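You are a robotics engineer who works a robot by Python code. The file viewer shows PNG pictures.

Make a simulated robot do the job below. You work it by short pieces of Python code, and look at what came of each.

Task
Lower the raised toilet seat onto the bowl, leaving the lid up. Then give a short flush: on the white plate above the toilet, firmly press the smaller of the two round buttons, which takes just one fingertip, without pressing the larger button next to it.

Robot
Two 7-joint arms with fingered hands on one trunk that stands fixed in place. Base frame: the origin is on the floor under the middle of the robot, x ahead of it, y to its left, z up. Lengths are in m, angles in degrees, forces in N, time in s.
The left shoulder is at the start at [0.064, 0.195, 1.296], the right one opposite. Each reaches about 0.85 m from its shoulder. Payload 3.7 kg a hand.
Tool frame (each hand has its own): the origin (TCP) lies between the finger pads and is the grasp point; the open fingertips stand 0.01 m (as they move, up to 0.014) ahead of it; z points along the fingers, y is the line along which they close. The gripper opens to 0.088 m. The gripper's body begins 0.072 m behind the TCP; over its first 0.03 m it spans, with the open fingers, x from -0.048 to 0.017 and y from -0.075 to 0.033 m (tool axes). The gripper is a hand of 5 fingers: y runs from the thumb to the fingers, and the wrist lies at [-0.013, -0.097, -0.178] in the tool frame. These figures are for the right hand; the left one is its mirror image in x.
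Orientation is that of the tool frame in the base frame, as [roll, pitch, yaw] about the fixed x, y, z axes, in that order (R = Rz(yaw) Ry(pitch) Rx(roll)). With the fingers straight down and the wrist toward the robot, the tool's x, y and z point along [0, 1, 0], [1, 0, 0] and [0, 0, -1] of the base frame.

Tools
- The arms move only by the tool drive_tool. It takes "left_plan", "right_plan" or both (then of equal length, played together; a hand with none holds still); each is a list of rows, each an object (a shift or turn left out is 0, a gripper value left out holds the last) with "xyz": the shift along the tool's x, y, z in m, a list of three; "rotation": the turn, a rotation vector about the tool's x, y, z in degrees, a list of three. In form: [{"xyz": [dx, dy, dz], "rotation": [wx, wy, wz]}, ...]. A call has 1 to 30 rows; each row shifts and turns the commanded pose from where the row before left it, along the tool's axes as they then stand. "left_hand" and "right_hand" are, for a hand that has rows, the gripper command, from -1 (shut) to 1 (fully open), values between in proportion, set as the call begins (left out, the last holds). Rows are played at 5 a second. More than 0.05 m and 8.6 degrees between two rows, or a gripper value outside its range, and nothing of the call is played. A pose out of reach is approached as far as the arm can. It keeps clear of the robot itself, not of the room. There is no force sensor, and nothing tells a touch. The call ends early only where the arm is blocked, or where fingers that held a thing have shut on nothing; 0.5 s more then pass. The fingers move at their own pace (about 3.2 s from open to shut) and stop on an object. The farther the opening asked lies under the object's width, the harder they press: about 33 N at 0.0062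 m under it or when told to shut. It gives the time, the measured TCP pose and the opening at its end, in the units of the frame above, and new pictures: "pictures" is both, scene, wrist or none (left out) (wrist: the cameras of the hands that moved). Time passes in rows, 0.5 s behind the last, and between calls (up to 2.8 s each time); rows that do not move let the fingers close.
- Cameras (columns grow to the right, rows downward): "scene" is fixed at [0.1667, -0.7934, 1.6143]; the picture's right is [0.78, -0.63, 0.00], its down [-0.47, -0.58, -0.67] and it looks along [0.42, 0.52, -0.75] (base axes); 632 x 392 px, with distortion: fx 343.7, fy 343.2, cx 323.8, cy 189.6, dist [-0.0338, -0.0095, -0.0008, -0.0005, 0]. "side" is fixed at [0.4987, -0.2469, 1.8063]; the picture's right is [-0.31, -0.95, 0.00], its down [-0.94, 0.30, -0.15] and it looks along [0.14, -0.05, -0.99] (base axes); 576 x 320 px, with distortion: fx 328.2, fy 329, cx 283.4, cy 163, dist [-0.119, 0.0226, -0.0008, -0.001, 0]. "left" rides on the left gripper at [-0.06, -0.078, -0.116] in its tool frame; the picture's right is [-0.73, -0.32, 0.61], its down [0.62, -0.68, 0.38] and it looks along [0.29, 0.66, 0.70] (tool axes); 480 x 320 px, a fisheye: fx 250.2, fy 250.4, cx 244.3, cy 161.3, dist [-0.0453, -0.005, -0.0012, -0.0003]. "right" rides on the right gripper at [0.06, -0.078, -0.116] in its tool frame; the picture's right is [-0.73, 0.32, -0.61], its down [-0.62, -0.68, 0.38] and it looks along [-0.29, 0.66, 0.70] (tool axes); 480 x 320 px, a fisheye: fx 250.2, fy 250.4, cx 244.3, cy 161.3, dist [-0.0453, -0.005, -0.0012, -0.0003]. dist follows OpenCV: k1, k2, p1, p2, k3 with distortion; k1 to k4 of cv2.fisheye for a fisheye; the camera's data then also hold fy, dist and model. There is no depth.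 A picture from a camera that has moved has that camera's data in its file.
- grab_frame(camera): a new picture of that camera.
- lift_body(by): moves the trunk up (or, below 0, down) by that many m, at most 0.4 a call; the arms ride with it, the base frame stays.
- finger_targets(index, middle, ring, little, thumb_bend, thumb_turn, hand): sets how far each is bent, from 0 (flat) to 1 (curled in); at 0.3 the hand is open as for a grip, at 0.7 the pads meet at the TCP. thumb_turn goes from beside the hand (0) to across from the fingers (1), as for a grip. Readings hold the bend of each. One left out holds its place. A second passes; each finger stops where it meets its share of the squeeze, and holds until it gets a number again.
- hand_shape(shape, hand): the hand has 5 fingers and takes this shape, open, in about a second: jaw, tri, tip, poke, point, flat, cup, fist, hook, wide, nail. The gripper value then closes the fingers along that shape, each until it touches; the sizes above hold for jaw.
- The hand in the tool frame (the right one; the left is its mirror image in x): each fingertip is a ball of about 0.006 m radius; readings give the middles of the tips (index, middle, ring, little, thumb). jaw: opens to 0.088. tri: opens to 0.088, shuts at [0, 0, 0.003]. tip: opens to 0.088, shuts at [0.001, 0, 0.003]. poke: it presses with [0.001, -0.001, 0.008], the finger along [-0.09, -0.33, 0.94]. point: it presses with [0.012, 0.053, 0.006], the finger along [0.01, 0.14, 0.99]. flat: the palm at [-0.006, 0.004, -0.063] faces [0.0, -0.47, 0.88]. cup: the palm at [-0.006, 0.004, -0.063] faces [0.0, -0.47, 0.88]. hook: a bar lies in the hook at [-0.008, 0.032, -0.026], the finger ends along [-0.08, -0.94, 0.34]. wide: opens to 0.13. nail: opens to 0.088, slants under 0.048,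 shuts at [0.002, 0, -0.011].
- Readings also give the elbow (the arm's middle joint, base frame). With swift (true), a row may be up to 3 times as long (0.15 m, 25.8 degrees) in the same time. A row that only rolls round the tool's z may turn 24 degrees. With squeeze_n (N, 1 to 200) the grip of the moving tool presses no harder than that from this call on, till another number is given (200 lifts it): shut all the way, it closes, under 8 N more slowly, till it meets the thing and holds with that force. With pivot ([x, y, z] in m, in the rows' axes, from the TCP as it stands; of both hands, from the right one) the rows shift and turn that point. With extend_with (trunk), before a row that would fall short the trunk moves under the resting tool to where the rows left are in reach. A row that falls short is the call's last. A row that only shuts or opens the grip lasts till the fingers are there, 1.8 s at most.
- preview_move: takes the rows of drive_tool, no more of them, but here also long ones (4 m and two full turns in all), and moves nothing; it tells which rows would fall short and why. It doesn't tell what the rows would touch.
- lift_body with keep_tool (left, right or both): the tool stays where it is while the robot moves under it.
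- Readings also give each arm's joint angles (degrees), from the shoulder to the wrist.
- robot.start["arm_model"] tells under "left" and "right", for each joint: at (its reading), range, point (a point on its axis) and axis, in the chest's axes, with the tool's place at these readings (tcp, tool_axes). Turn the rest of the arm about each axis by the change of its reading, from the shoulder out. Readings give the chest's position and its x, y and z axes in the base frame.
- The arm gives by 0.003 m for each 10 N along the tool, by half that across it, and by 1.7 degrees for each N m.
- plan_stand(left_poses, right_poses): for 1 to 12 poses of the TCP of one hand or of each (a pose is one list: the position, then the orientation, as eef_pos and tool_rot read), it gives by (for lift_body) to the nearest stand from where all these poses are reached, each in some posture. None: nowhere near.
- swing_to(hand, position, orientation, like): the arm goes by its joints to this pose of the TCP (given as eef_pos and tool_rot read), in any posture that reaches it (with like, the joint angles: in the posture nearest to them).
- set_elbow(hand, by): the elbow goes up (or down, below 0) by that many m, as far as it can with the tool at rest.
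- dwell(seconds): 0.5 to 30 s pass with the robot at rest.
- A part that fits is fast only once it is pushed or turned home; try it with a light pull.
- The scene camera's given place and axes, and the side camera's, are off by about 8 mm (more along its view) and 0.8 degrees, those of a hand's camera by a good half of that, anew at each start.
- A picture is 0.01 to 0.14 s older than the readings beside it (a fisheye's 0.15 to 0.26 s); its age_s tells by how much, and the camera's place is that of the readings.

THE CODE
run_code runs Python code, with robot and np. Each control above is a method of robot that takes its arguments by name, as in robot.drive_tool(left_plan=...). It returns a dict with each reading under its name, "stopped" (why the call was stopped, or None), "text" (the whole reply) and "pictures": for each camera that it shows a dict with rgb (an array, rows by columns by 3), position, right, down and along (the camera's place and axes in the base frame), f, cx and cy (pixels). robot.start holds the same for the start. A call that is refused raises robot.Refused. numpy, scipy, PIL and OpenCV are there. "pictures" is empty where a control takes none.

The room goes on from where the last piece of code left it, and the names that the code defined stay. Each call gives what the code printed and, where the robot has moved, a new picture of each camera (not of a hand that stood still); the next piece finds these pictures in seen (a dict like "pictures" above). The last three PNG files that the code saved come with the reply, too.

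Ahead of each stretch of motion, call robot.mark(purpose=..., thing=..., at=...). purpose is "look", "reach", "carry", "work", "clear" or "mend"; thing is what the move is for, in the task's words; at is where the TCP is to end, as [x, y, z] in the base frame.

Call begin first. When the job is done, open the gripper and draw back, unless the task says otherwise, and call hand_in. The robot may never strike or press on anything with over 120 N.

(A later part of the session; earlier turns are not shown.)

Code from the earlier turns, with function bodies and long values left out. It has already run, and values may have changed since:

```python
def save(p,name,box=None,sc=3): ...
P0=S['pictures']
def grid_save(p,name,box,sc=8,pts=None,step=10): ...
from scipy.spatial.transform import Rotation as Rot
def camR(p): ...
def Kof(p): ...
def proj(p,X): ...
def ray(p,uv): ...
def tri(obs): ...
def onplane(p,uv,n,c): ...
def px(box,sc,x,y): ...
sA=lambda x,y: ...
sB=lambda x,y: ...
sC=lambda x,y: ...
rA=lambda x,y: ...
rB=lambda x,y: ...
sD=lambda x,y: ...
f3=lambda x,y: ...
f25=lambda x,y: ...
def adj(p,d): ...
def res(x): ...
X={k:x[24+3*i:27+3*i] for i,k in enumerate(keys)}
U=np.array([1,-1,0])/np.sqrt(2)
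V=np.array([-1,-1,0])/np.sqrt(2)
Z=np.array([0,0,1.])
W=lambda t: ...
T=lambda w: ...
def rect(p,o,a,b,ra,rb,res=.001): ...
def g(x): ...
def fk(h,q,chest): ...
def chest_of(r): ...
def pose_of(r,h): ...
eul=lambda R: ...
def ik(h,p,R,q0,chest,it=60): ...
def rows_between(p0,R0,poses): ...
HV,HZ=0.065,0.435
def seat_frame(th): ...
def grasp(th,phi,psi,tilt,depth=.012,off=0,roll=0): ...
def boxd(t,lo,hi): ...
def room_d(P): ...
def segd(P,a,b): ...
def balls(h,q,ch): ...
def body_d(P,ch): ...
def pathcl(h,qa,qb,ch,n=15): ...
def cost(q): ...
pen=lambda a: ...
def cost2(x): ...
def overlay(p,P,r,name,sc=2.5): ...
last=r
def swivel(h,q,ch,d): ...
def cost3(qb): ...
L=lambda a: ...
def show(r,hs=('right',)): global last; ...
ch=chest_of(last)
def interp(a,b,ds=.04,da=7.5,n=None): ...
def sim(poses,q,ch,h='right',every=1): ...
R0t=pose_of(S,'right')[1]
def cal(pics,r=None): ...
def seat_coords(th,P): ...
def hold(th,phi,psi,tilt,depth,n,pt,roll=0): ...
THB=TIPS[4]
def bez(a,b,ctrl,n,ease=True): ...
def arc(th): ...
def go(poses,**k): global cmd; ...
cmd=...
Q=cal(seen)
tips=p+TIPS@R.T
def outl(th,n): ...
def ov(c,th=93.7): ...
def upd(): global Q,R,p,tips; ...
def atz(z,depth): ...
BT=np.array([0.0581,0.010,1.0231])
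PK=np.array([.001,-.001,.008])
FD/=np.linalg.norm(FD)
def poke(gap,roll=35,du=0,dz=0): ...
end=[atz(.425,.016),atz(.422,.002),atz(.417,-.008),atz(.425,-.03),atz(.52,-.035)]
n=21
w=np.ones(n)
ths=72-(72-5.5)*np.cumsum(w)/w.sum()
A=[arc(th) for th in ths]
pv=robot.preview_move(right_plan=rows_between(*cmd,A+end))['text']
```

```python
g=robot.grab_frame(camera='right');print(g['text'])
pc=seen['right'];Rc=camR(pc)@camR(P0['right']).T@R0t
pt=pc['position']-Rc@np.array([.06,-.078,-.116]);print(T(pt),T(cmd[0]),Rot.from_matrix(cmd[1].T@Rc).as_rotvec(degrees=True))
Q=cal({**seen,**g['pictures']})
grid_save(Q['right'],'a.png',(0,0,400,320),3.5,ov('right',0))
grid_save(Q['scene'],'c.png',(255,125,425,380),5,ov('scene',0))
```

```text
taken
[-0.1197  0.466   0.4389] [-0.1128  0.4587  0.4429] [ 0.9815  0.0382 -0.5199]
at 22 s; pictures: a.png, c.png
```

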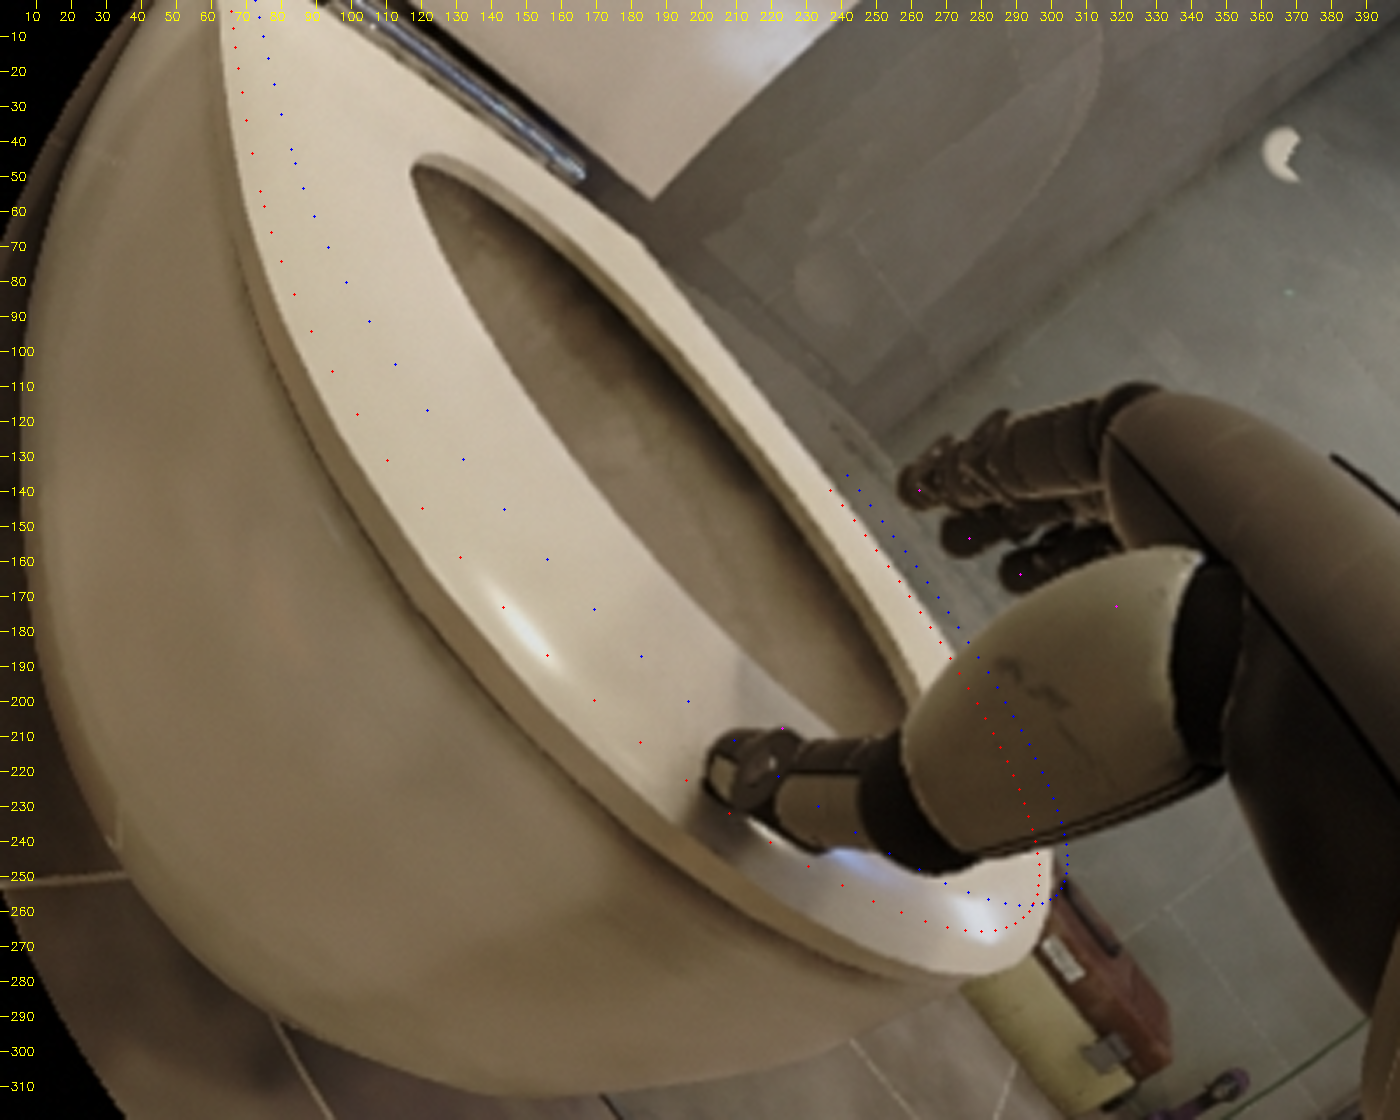

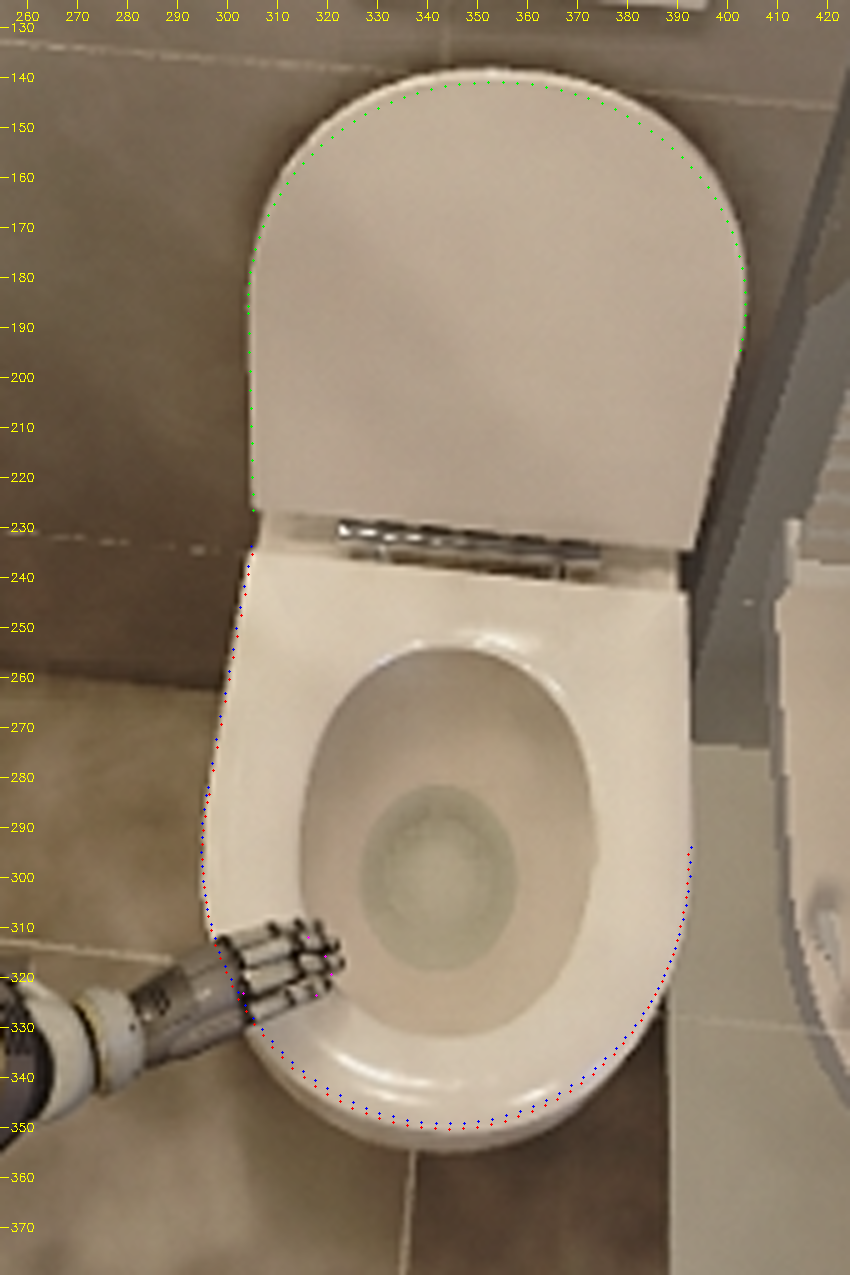

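```python
up=[(cmd[0]+Z*h+(-U+V)*.7*o_,cmd[1]) for h,o_ in [(.015,.003),(.045,.004),(.08,0),(.10,-.004)]]
robot.mark(purpose='clear',thing='toilet seat',at=L(up[-1][0]))
r=go(up)
robot.mark(purpose='reach',thing='smaller flush button',at=L(poke(0)[0]))
r=robot.hand_shape(shape='poke',hand='right');show(r)
```

```text
t 22.9 stopped None
right_eef_pos: [0.4046, -0.4253, 0.5408]
right_tool_rot: [145.5, 4.9, 79.1]
right_opening: 0.0415
right_shape: fingers
right_bend: [0.22, 0.22, 0.22, 0.23, 0.8, 0.95]
right_fingertips: [[0.007, 0.0582, -0.0018], [-0.0103, 0.0614, 0.0011], [-0.0243, 0.0604, -0.0023], [-0.0373, 0.0527, -0.0191], [0.0069, 0.0026, 0.0003]]
right_joint angles: [-2.9, 56.8, -33.6, 90.2, -89.3, -55.1, 146.9]
right_elbow: [0.1168, -0.4645, 0.9137]
right joints allow a turn about the tool's z of: [270.0, -110.0]
trunk travel left (down, up): [-0.113, 0.303]
chest position: [0.1971, 0.0001, 1.0973]
chest axes: [[0.8295, 0.0, -0.5584], [0.0, 1.0, 0.0], [0.5584, 0.0, 0.8295]]
right T tcp [-0.1114  0.4578  0.5408] tips [[-0.0781, 0.4233, 0.5745], [-0.0649, 0.4352, 0.5754], [-0.0595, 0.4481, 0.5789], [-0.0658, 0.467, 0.5894], [-0.1134, 0.4507, 0.5414]]
clear [0.36  0.445 0.519 0.488 0.453 0.447 0.426 0.417 0.418 0.439 0.39  0.338 0.29  0.266 0.353 0.451]
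err T [-0.0015  0.0019 -0.0021] [ 0.3524 -0.1476 -0.366 ]
t 24.5 stopped None
right_eef_pos: [0.405, -0.4254, 0.5407]
right_tool_rot: [145.4, 4.9, 79.0]
right_opening: 0.0
right_shape: poke
right_bend: [0.68, 0.91, 0.93, 0.92, 1.0, 0.92]
right_fingertips: [[0.001, 0.004, 0.0035], [-0.0069, -0.0019, -0.0375], [-0.0213, -0.0062, -0.0439], [-0.0313, -0.0069, -0.0457], [0.0104, 0.0005, -0.0315]]
right_joint angles: [-2.8, 56.7, -33.6, 90.0, -89.5, -55.2, 147.1]
right_elbow: [0.1166, -0.4619, 0.9117]
trunk travel left (down, up): [-0.113, 0.303]
chest position: [0.1971, 0.0001, 1.0973]
chest axes: [[0.8295, 0.0, -0.5585], [0.0, 1.0, 0.0], [0.5585, 0.0, 0.8295]]
right T tcp [-0.1111  0.4576  0.5407] tips [[-0.1072, 0.4538, 0.54], [-0.1276, 0.4739, 0.571], [-0.1257, 0.4896, 0.575], [-0.1215, 0.4987, 0.5769], [-0.1326, 0.4569, 0.5659]]
clear [0.36  0.445 0.519 0.488 0.453 0.447 0.426 0.417 0.417 0.439 0.39  0.338 0.29  0.266 0.352 0.45 ]
at 25 s; pictures: scene, right, side
```

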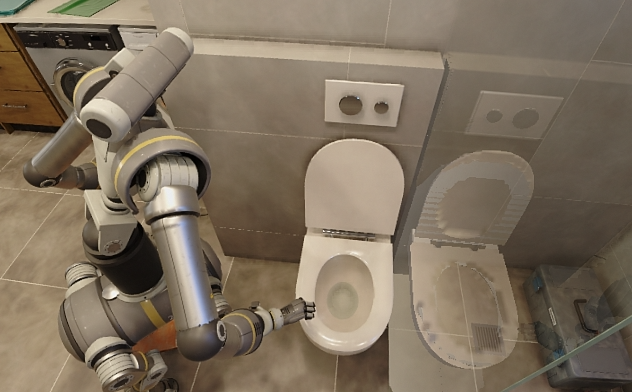

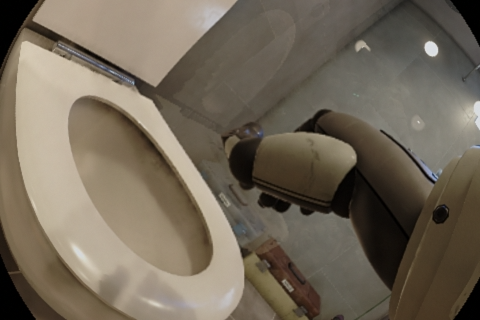

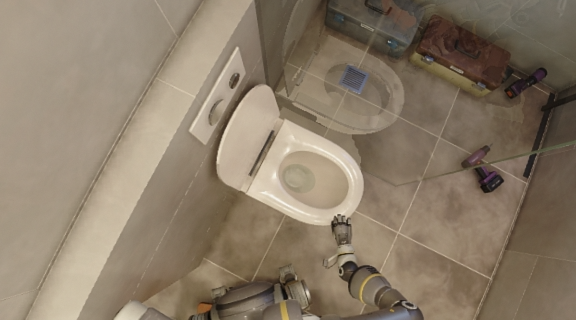

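```python
TP=np.array(last['right_fingertips']);PK=TP[0]+.006*FD;qR=np.array(last['right_joint angles'])
for roll in (45,60,80):
    g_=poke(.025,roll)
    path=bez(cmd,g_,[W([-.03,.36,.75]),W([.058,.16,1.0])],20)
    print('roll',roll);sim(path,qR,ch,every=4)
    print(robot.preview_move(right_plan=rows_between(*cmd,path+[poke(0,roll),poke(-.022,roll),poke(.05,roll)]))['text'])
    for q0 in ([54,10,5,100,0,10,100],[60,40,-30,100,-20,-20,130],[60,40,-30,100,90,30,20]):
        q,e=ik('right',*g_,q0,ch);c=pathcl('right',qR,q,ch);print(q.round(),round(e,4),c[:,0].round(3),c[:,1].min(),c[:,2:].max(0))
```

```text
roll 45
0 [-0.104  0.449  0.558] [ -3.  59. -33.  92. -89. -56. 149.] 0.0 room 0.36 0.259 body 0.118 elb [-0.28  0.69  0.92]
4 [-0.059  0.383  0.678] [ -7.  73. -26. 106. -88. -60. 164.] 0.0 room 0.327 0.214 body 0.223 elb [-0.22  0.69  0.99]
8 [-0.018  0.305  0.791] [-10.  65.   1. 116. -90. -42. 170.] 0.0174 room 0.284 0.176 body 0.232 elb [-0.25  0.7   0.96]
12 [0.02  0.216 0.898] [ 18.  34.  12. 116. -95.  -6. 170.] 0.03 room 0.238 0.134 body 0.164 elb [-0.31  0.6   0.82]
16 [0.049 0.11  0.99 ] [ 43.  19.   7. 106. -95.   1. 170.] 0.0392 room 0.181 0.082 body 0.152 elb [-0.27  0.46  0.78]
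19 [0.056 0.043 1.019] [ 53.  10.   5.  99. -98.   0. 170.] 0.071 room 0.111 0.017 body 0.142 elb [-0.27  0.38  0.79]
right hand would fall short: row 8, 9, 10, 11, 12, 13, 14, 15, 16, 17, 18, 19, 20, 21, 22, 23 (row 8: joint 7 at its end (1 is at the shoulder); short by 0.024 m and 3.0 degrees; another posture of the arm reaches the last pose; with extend_with the robot looks for a place from which the rows are in reach)
right fingertips at the last pose, as now bent (base frame): [[0.802, -0.267, 1.021], [0.773, -0.289, 0.999], [0.775, -0.296, 0.985], [0.778, -0.301, 0.975], [0.769, -0.28, 1.014]]
[ 57.   9.   6.  90. -12.  17.  85.] 0.0 [0.266 0.24  0.217 0.196 0.177 0.16  0.144 0.131 0.119 0.098 0.069 0.048 0.028 0.015 0.004] 0.10354486520650197 [0.1639 0.0053]
[ 60.  -3.  19.  90. -55.  25. 117.] 0.0002 [0.266 0.24  0.215 0.191 0.169 0.148 0.13  0.114 0.101 0.091 0.074 0.053 0.029 0.014 0.004] 0.10354486520650197 [0.1493 0.    ]
[ 64.  39. -31.  90.  77.  37.  23.] 0.0002 [0.266 0.243 0.229 0.22  0.217 0.215 0.213 0.161 0.109 0.067 0.037 0.02  0.013 0.007 0.004] 0.10354486520650197 [0.186  0.0435]
roll 60
0 [-0.104  0.449  0.558] [ -3.  59. -33.  92. -90. -56. 149.] 0.0 room 0.36 0.259 body 0.117 elb [-0.28  0.69  0.92]
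4 [-0.059  0.383  0.678] [ -6.  73. -27. 104. -92. -60. 164.] 0.0 room 0.326 0.216 body 0.22 elb [-0.22  0.69  0.98]
8 [-0.017  0.305  0.791] [ -0.  78. -19. 113. -90. -59. 170.] 0.0222 room 0.283 0.184 body 0.249 elb [-0.2   0.67  1.  ]
12 [0.02  0.216 0.898] [ 12.  59.  -2. 115. -92. -35. 170.] 0.0581 room 0.235 0.139 body 0.224 elb [-0.23  0.66  0.91]
16 [0.05 0.11 0.99] [ 39.  39.  -4. 107. -94. -19. 170.] 0.1032 room 0.194 0.097 body 0.195 elb [-0.23  0.54  0.83]
19 [0.057 0.043 1.018] [ 52.  27.  -7. 100. -99. -17. 170.] 0.1306 room 0.13 0.038 body 0.18 elb [-0.22  0.45  0.81]
right hand would fall short: row 9, 10, 11, 12, 13, 14, 15, 16, 17, 18, 19, 20, 21, 22, 23 (row 9: joint 7 at its end (1 is at the shoulder); short by 0.035 m and 6.0 degrees; another posture of the arm reaches the last pose; with extend_with the robot looks for a place from which the rows are in reach)
right fingertips at the last pose, as now bent (base frame): [[0.802, -0.267, 1.021], [0.777, -0.293, 0.998], [0.781, -0.303, 0.986], [0.787, -0.31, 0.978], [0.77, -0.282, 1.011]]
[ 61.  12.   6.  79. -15.  36.  81.] 0.0001 [0.266 0.238 0.213 0.191 0.171 0.153 0.138 0.124 0.113 0.088 0.058 0.037 0.019 0.011 0.004] 0.10354486520650197 [0.1763 0.0129]
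[ 65.  -2.  24.  79. -48.  44. 101.] 0.0002 [0.266 0.235 0.206 0.179 0.155 0.133 0.114 0.098 0.086 0.078 0.066 0.049 0.02  0.019 0.005] 0.10354486520650197 [0.1658 0.0035]
[ 70.  40. -39.  79.  58.  48.  36.] 0.0 [0.266 0.244 0.229 0.219 0.213 0.209 0.206 0.164 0.113 0.069 0.037 0.018 0.014 0.004 0.004] 0.10354486520650197 [0.191  0.0505]
roll 80
0 [-0.104  0.449  0.558] [ -3.  59. -33.  92. -90. -56. 149.] 0.0 room 0.36 0.259 body 0.117 elb [-0.28  0.69  0.92]
4 [-0.059  0.383  0.678] [ -4.  72. -28. 102. -97. -61. 164.] 0.0 room 0.323 0.219 body 0.214 elb [-0.22  0.69  0.98]
8 [-0.017  0.305  0.791] [  94.   83. -125.  108.  -90.  -77.  170.] 0.018 room 0.273 0.192 body 0.258 elb [-0.14  0.63  1.04]
12 [0.02  0.216 0.898] [  97.   78. -109.  110.  -90.  -73.  170.] 0.057 room 0.24 0.169 body 0.258 elb [-0.13  0.6   1.03]
16 [0.051 0.11  0.989] [ 99.  65. -93. 103. -87. -70. 170.] 0.0987 room 0.164 0.067 body 0.252 elb [-0.1   0.53  1.01]
19 [0.059 0.043 1.018] [103.  56. -93.  95. -87. -73. 170.] 0.126 room 0.104 0.012 body 0.245 elb [-0.09  0.47  1.01]
right hand would fall short: row 9, 10, 11, 12, 13, 14, 15, 16, 17, 18, 19, 20, 21, 22, 23 (row 9: joint 7 at its end (1 is at the shoulder); short by 0.023 m and 4.0 degrees; another posture of the arm reaches the last pose; with extend_with the robot looks for a place from which the rows are in reach)
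right fingertips at the last pose, as now bent (base frame): [[0.802, -0.267, 1.021], [0.782, -0.299, 1.0], [0.789, -0.311, 0.992], [0.796, -0.319, 0.988], [0.773, -0.285, 1.007]]
[ 70.  16.   4.  63. -18.  60.  73.] 0.0 [0.266 0.234 0.206 0.18  0.158 0.14  0.124 0.111 0.101 0.079 0.048 0.029 0.01  0.007 0.004] 0.10354486520650197 [0.191  0.0245]
[ 72.   5.  23.  63. -43.  66.  85.] 0.0 [0.266 0.229 0.195 0.165 0.137 0.114 0.095 0.08  0.07  0.064 0.058 0.04  0.012 0.014 0.004] 0.10354486520650197 [0.1855 0.0108]
[ 80.  39. -46.  63.  40.  65.  43.] 0.0002 [0.266 0.244 0.228 0.217 0.209 0.204 0.198 0.164 0.113 0.068 0.034 0.014 0.01  0.001 0.004] 0.10354486520650197 [0.2013 0.0644]
at 25 s; pictures: scene, side
```

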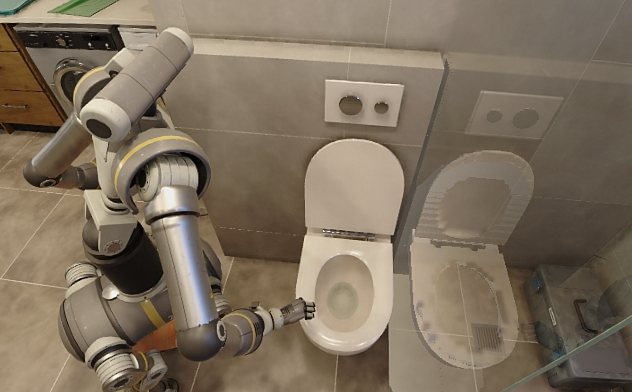

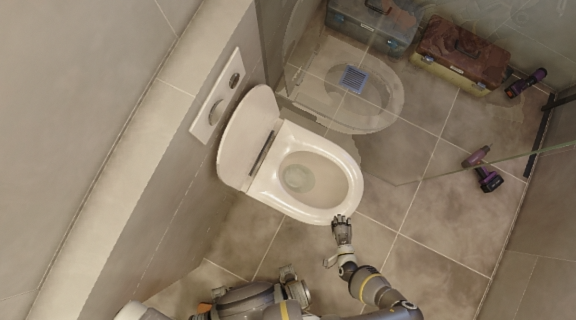

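```python
ROLL=50;g_=poke(.06,ROLL)
q,e=ik('right',*g_,[55,10,8,92,-25,22,95],ch);print(q.round(),e)
ok=True
for d in (-15,0,15):
    qq,_=ik('right',*g_,swivel('right',q,ch,d),ch);c=pathcl('right',qR,qq,ch,21)
    tv=np.array([T(fk('right',qR+(qq-qR)*s,ch)[0]) for s in np.linspace(0,1,11)])
    print(qq.round(),c[:,:2].min(0),c[:,2:].max(0),tv[:,1].min());ok&=c[:,0].min()>.025 and tv[:,1].min()>.06
    if d==0:print(tv.round(3))
if ok:
    r=robot.swing_to(hand='right',position=L(g_[0]),orientation=L(eul(g_[1])),like=L(q));cmd=g_;show(r)
```

```text
[ 55.  10.  11.  91. -23.  24.  96.] 6.232666304418927e-06
[54. 20.  0. 91. 12. 23. 68.] [0.037  0.1035] [0.1706 0.0122] 0.06379806619549278
[ 55.  10.  11.  91. -23.  24.  96.] [0.0372 0.1035] [0.162  0.0034] 0.06836030997295542
[[-0.111  0.458  0.542]
 [-0.078  0.412  0.538]
 [-0.049  0.361  0.545]
 [-0.022  0.306  0.562]
 [ 0.001  0.248  0.594]
 [ 0.021  0.192  0.639]
 [ 0.037  0.142  0.699]
 [ 0.049  0.102  0.772]
 [ 0.057  0.077  0.853]
 [ 0.059  0.068  0.937]
 [ 0.056  0.078  1.018]]
[ 58.  -1.  22.  91. -53.  31. 116.] [0.0388 0.1035] [0.1532 0.0004] 0.07349811226451754
t 29.7 stopped None
right_eef_pos: [0.7921, -0.2764, 1.0173]
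right_tool_rot: [66.6, -38.1, 141.8]
right_opening: 0.0
right_shape: poke
right_bend: [0.71, 0.93, 0.95, 0.96, 1.0, 1.0]
right_fingertips: [[0.002, -0.001, 0.0019], [-0.0069, -0.0036, -0.0388], [-0.0213, -0.0057, -0.0461], [-0.0311, -0.0082, -0.0515], [0.0057, -0.003, -0.0354]]
right_joint angles: [-44.1, 134.8, 32.7, 91.3, 124.1, 95.9, 36.8]
right_elbow: [0.4614, -0.4191, 1.1081]
trunk travel left (down, up): [-0.113, 0.303]
chest position: [0.1985, -0.0006, 1.0965]
chest axes: [[0.8279, 0.0, -0.5608], [0.0, 1.0, 0.0], [0.5608, 0.0, 0.8279]]
right T tcp [0.0573 0.0785 1.0173] tips [[0.0554, 0.0766, 1.0184], [0.0552, 0.1132, 0.9983], [0.0642, 0.118, 0.9856], [0.0696, 0.1213, 0.9761], [0.0462, 0.1113, 1.0076]]
clear [0.359 0.376 0.381 0.328 0.24  0.228 0.201 0.188 0.184 0.173 0.131 0.096 0.079 0.06  0.04  0.132]
at 30 s; pictures: scene, right, side
```

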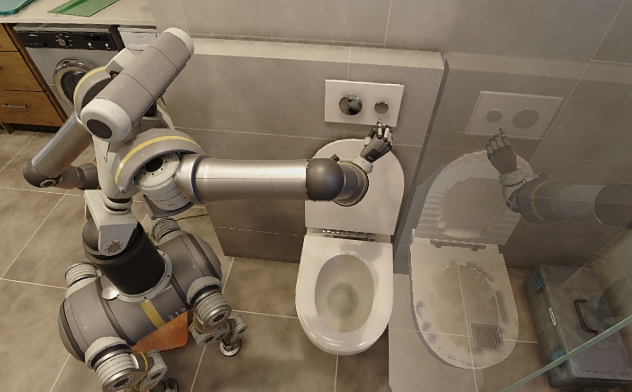

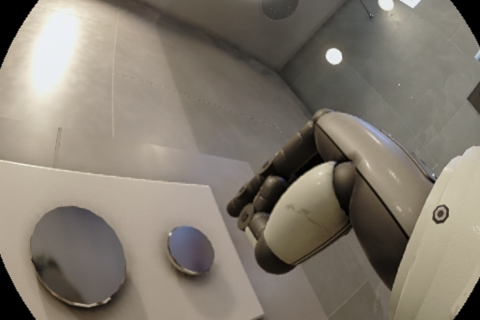

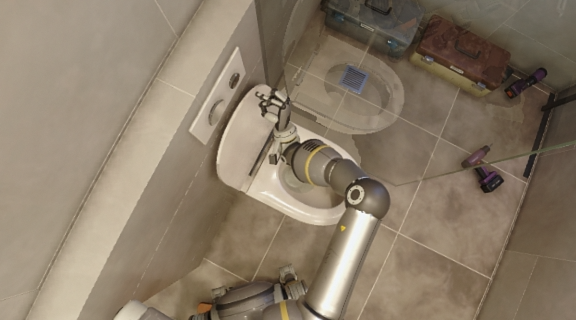

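```python
upd();Q6=Q
an=np.linspace(0,2*np.pi,32,endpoint=False)
circ=lambda c,r_:W(np.array(c)+np.c_[np.cos(an),0*an,np.sin(an)]*r_)
def ovb(c): return [(proj(Q[c],circ(BT,.0215)),(255,0,0)),(proj(Q[c],circ([-.0347,.01,1.023],.036)),(255,0,0)),(proj(Q[c],np.array([X[k] for k in ['TL','TR','BL','BR','sm']])),(0,255,0)),(proj(Q[c],tips),(255,0,255))]
grid_save(Q['right'],'a.png',(10,140,310,320),5,ovb('right'))
grid_save(Q['side'],'b.png',(180,35,310,150),8,ovb('side'))
grid_save(Q['scene'],'c.png',(315,70,415,170),9,ovb('scene'))
TP=np.array(last['right_fingertips']);PK=TP[0]+.006*FD
print(robot.preview_move(right_plan=rows_between(*cmd,[poke(g,ROLL) for g in (.04,.02,0,-.01,-.025,.08)]))['text'])
```

```text
every row is in reach
right fingertips at the last pose, as now bent (base frame): [[0.78, -0.289, 1.023], [0.754, -0.316, 1.003], [0.757, -0.324, 0.99], [0.758, -0.331, 0.981], [0.75, -0.307, 1.012]]
at 30 s; pictures: scene, side, a.png, b.png, c.png
```

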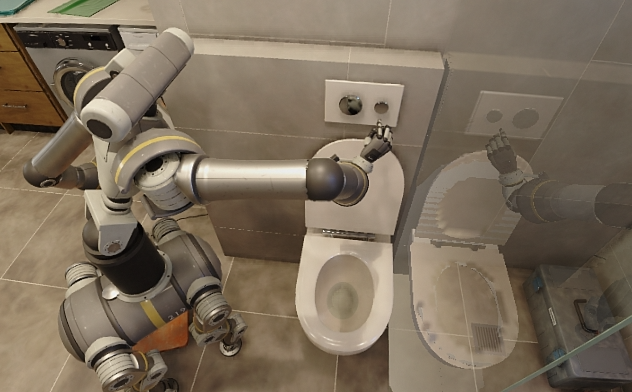

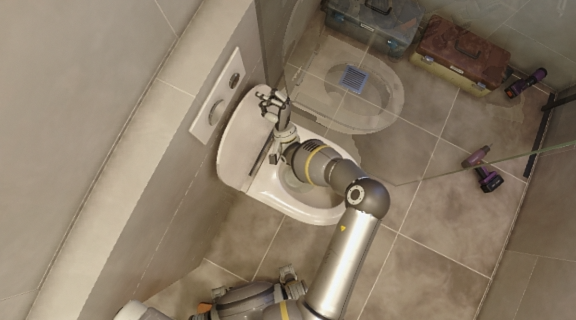

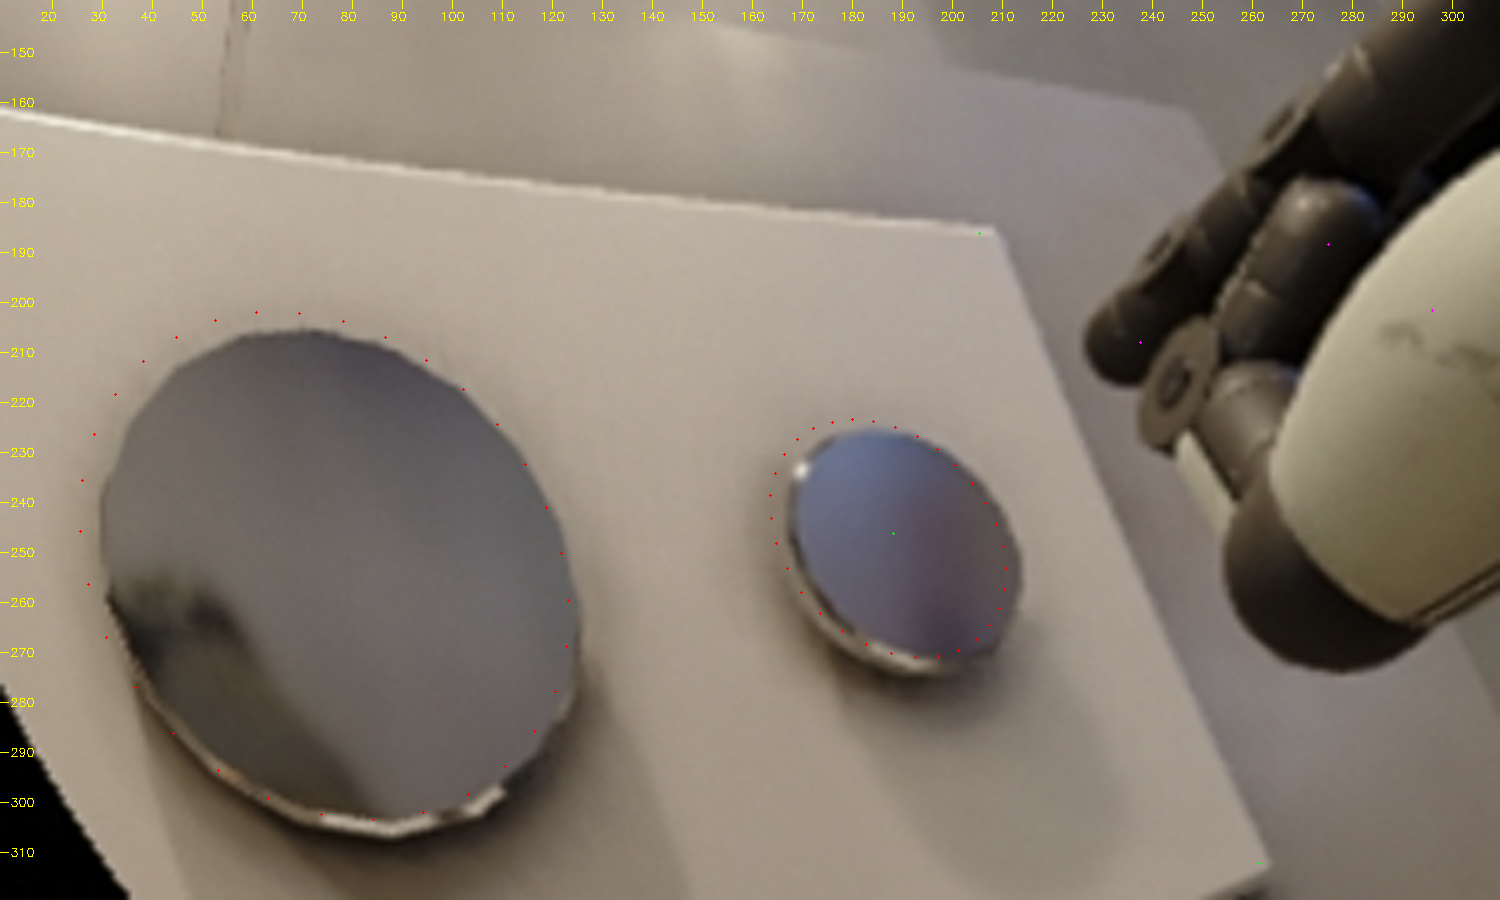

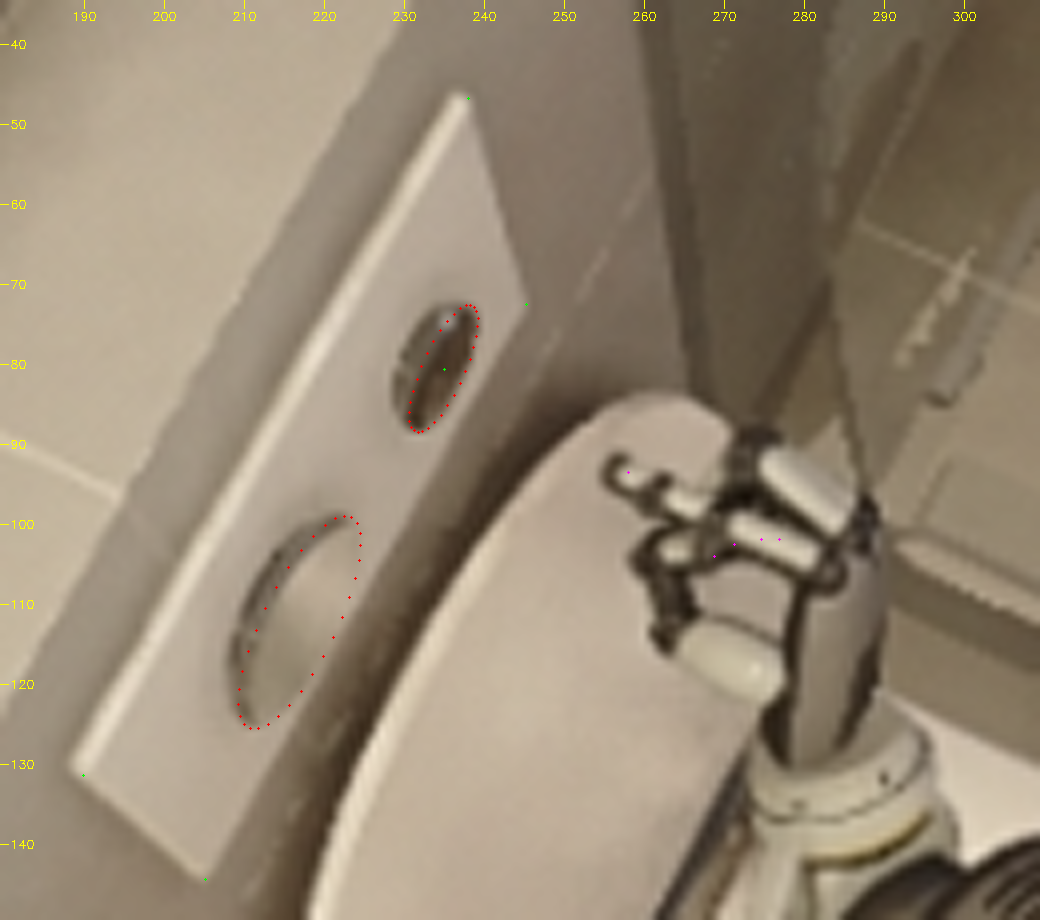

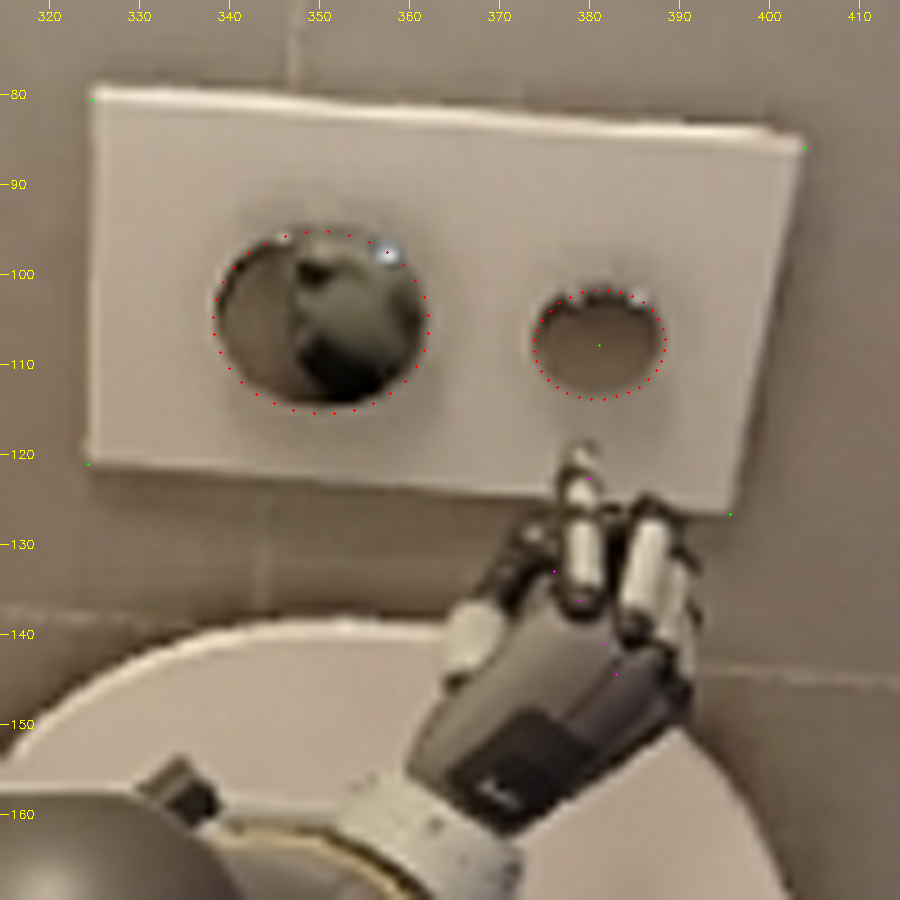

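```python
pk=lambda g:poke(g,ROLL,du=.002)
robot.mark(purpose='work',thing='smaller flush button',at=L(pk(-.012)[0]))
r=go([pk(g) for g in (.045,.026,.011,.002,-.004,-.009,-.012)],pictures='both')
E=r['pictures']
```

```text
t 31.5 stopped None
right_eef_pos: [0.8411, -0.2354, 1.023]
right_tool_rot: [66.0, -37.9, 141.4]
right_opening: 0.0
right_shape: poke
right_bend: [0.72, 0.93, 0.95, 0.96, 1.0, 1.0]
right_fingertips: [[0.0019, -0.0022, 0.0022], [-0.0069, -0.0036, -0.0388], [-0.0213, -0.0057, -0.0461], [-0.0311, -0.0082, -0.0515], [0.0057, -0.003, -0.0354]]
right_joint angles: [-51.5, 140.9, 44.5, 80.8, 125.3, 89.4, 34.6]
right_elbow: [0.4878, -0.3888, 1.084]
right joints allow a turn about the tool's z of: [180.0, -220.0]
trunk travel left (down, up): [-0.113, 0.303]
chest position: [0.197, -0.0006, 1.098]
chest axes: [[0.8289, 0.0006, -0.5594], [0.0, 1.0, 0.0011], [0.5594, -0.0009, 0.8289]]
right T tcp [0.0629 0.0148 1.023 ] tips [[0.0604, 0.0122, 1.0233], [0.0605, 0.0493, 1.0037], [0.0694, 0.0542, 0.991], [0.0748, 0.0575, 0.9815], [0.0515, 0.0474, 1.013]]
clear [ 0.36   0.366  0.363  0.332  0.244  0.231  0.202  0.164  0.135  0.11   0.066  0.031  0.016 -0.003 -0.025  0.067]
err T [0.0009 0.0089 0.001 ] [-0.7036 -0.0698 -0.1489]
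at 31 s; pictures: scene, right, side
```

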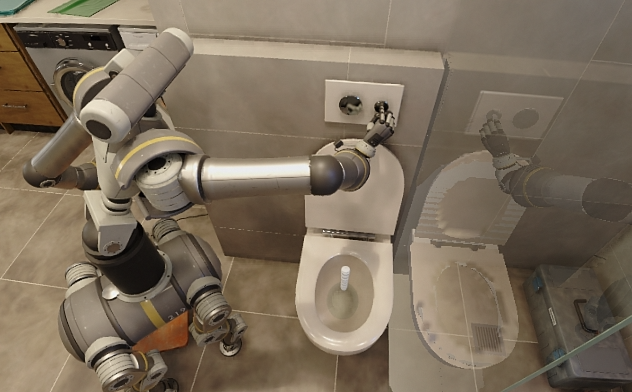

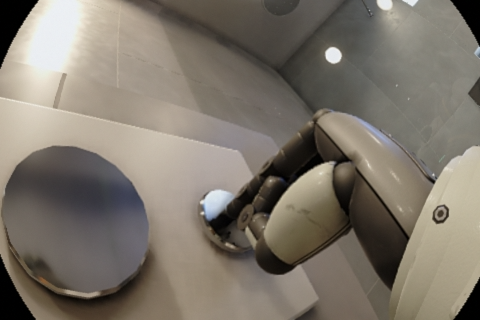

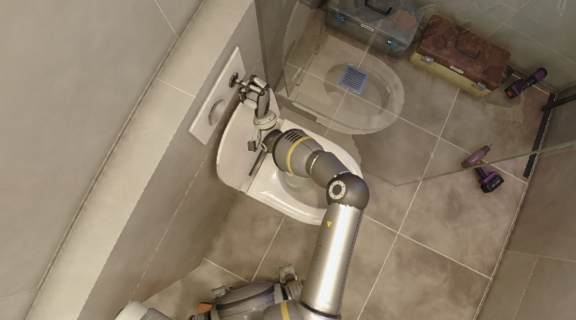

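```python
upd();Q7=Q
def ovb(c): return [(proj(Q[c],circ(BT+[.002,0,0],.0205)),(255,0,0)),(proj(Q[c],circ(BT+[.002,-.01,0],.0205)),(0,0,255)),(proj(Q[c],circ([-.0327,.01,1.023],.035)),(255,0,0)),(proj(Q[c],np.array([X[k] for k in ['TL','TR','BL','BR','sm']])),(0,255,0)),(proj(Q[c],tips),(255,0,255))]
grid_save(Q['right'],'a.png',(10,60,330,320),5,ovb('right'))
grid_save(Q['side'],'b.png',(180,35,380,235),7)
grid_save(Q['scene'],'c.png',(315,70,415,170),9)
```

```text
at 31 s; pictures: a.png, b.png, c.png
```

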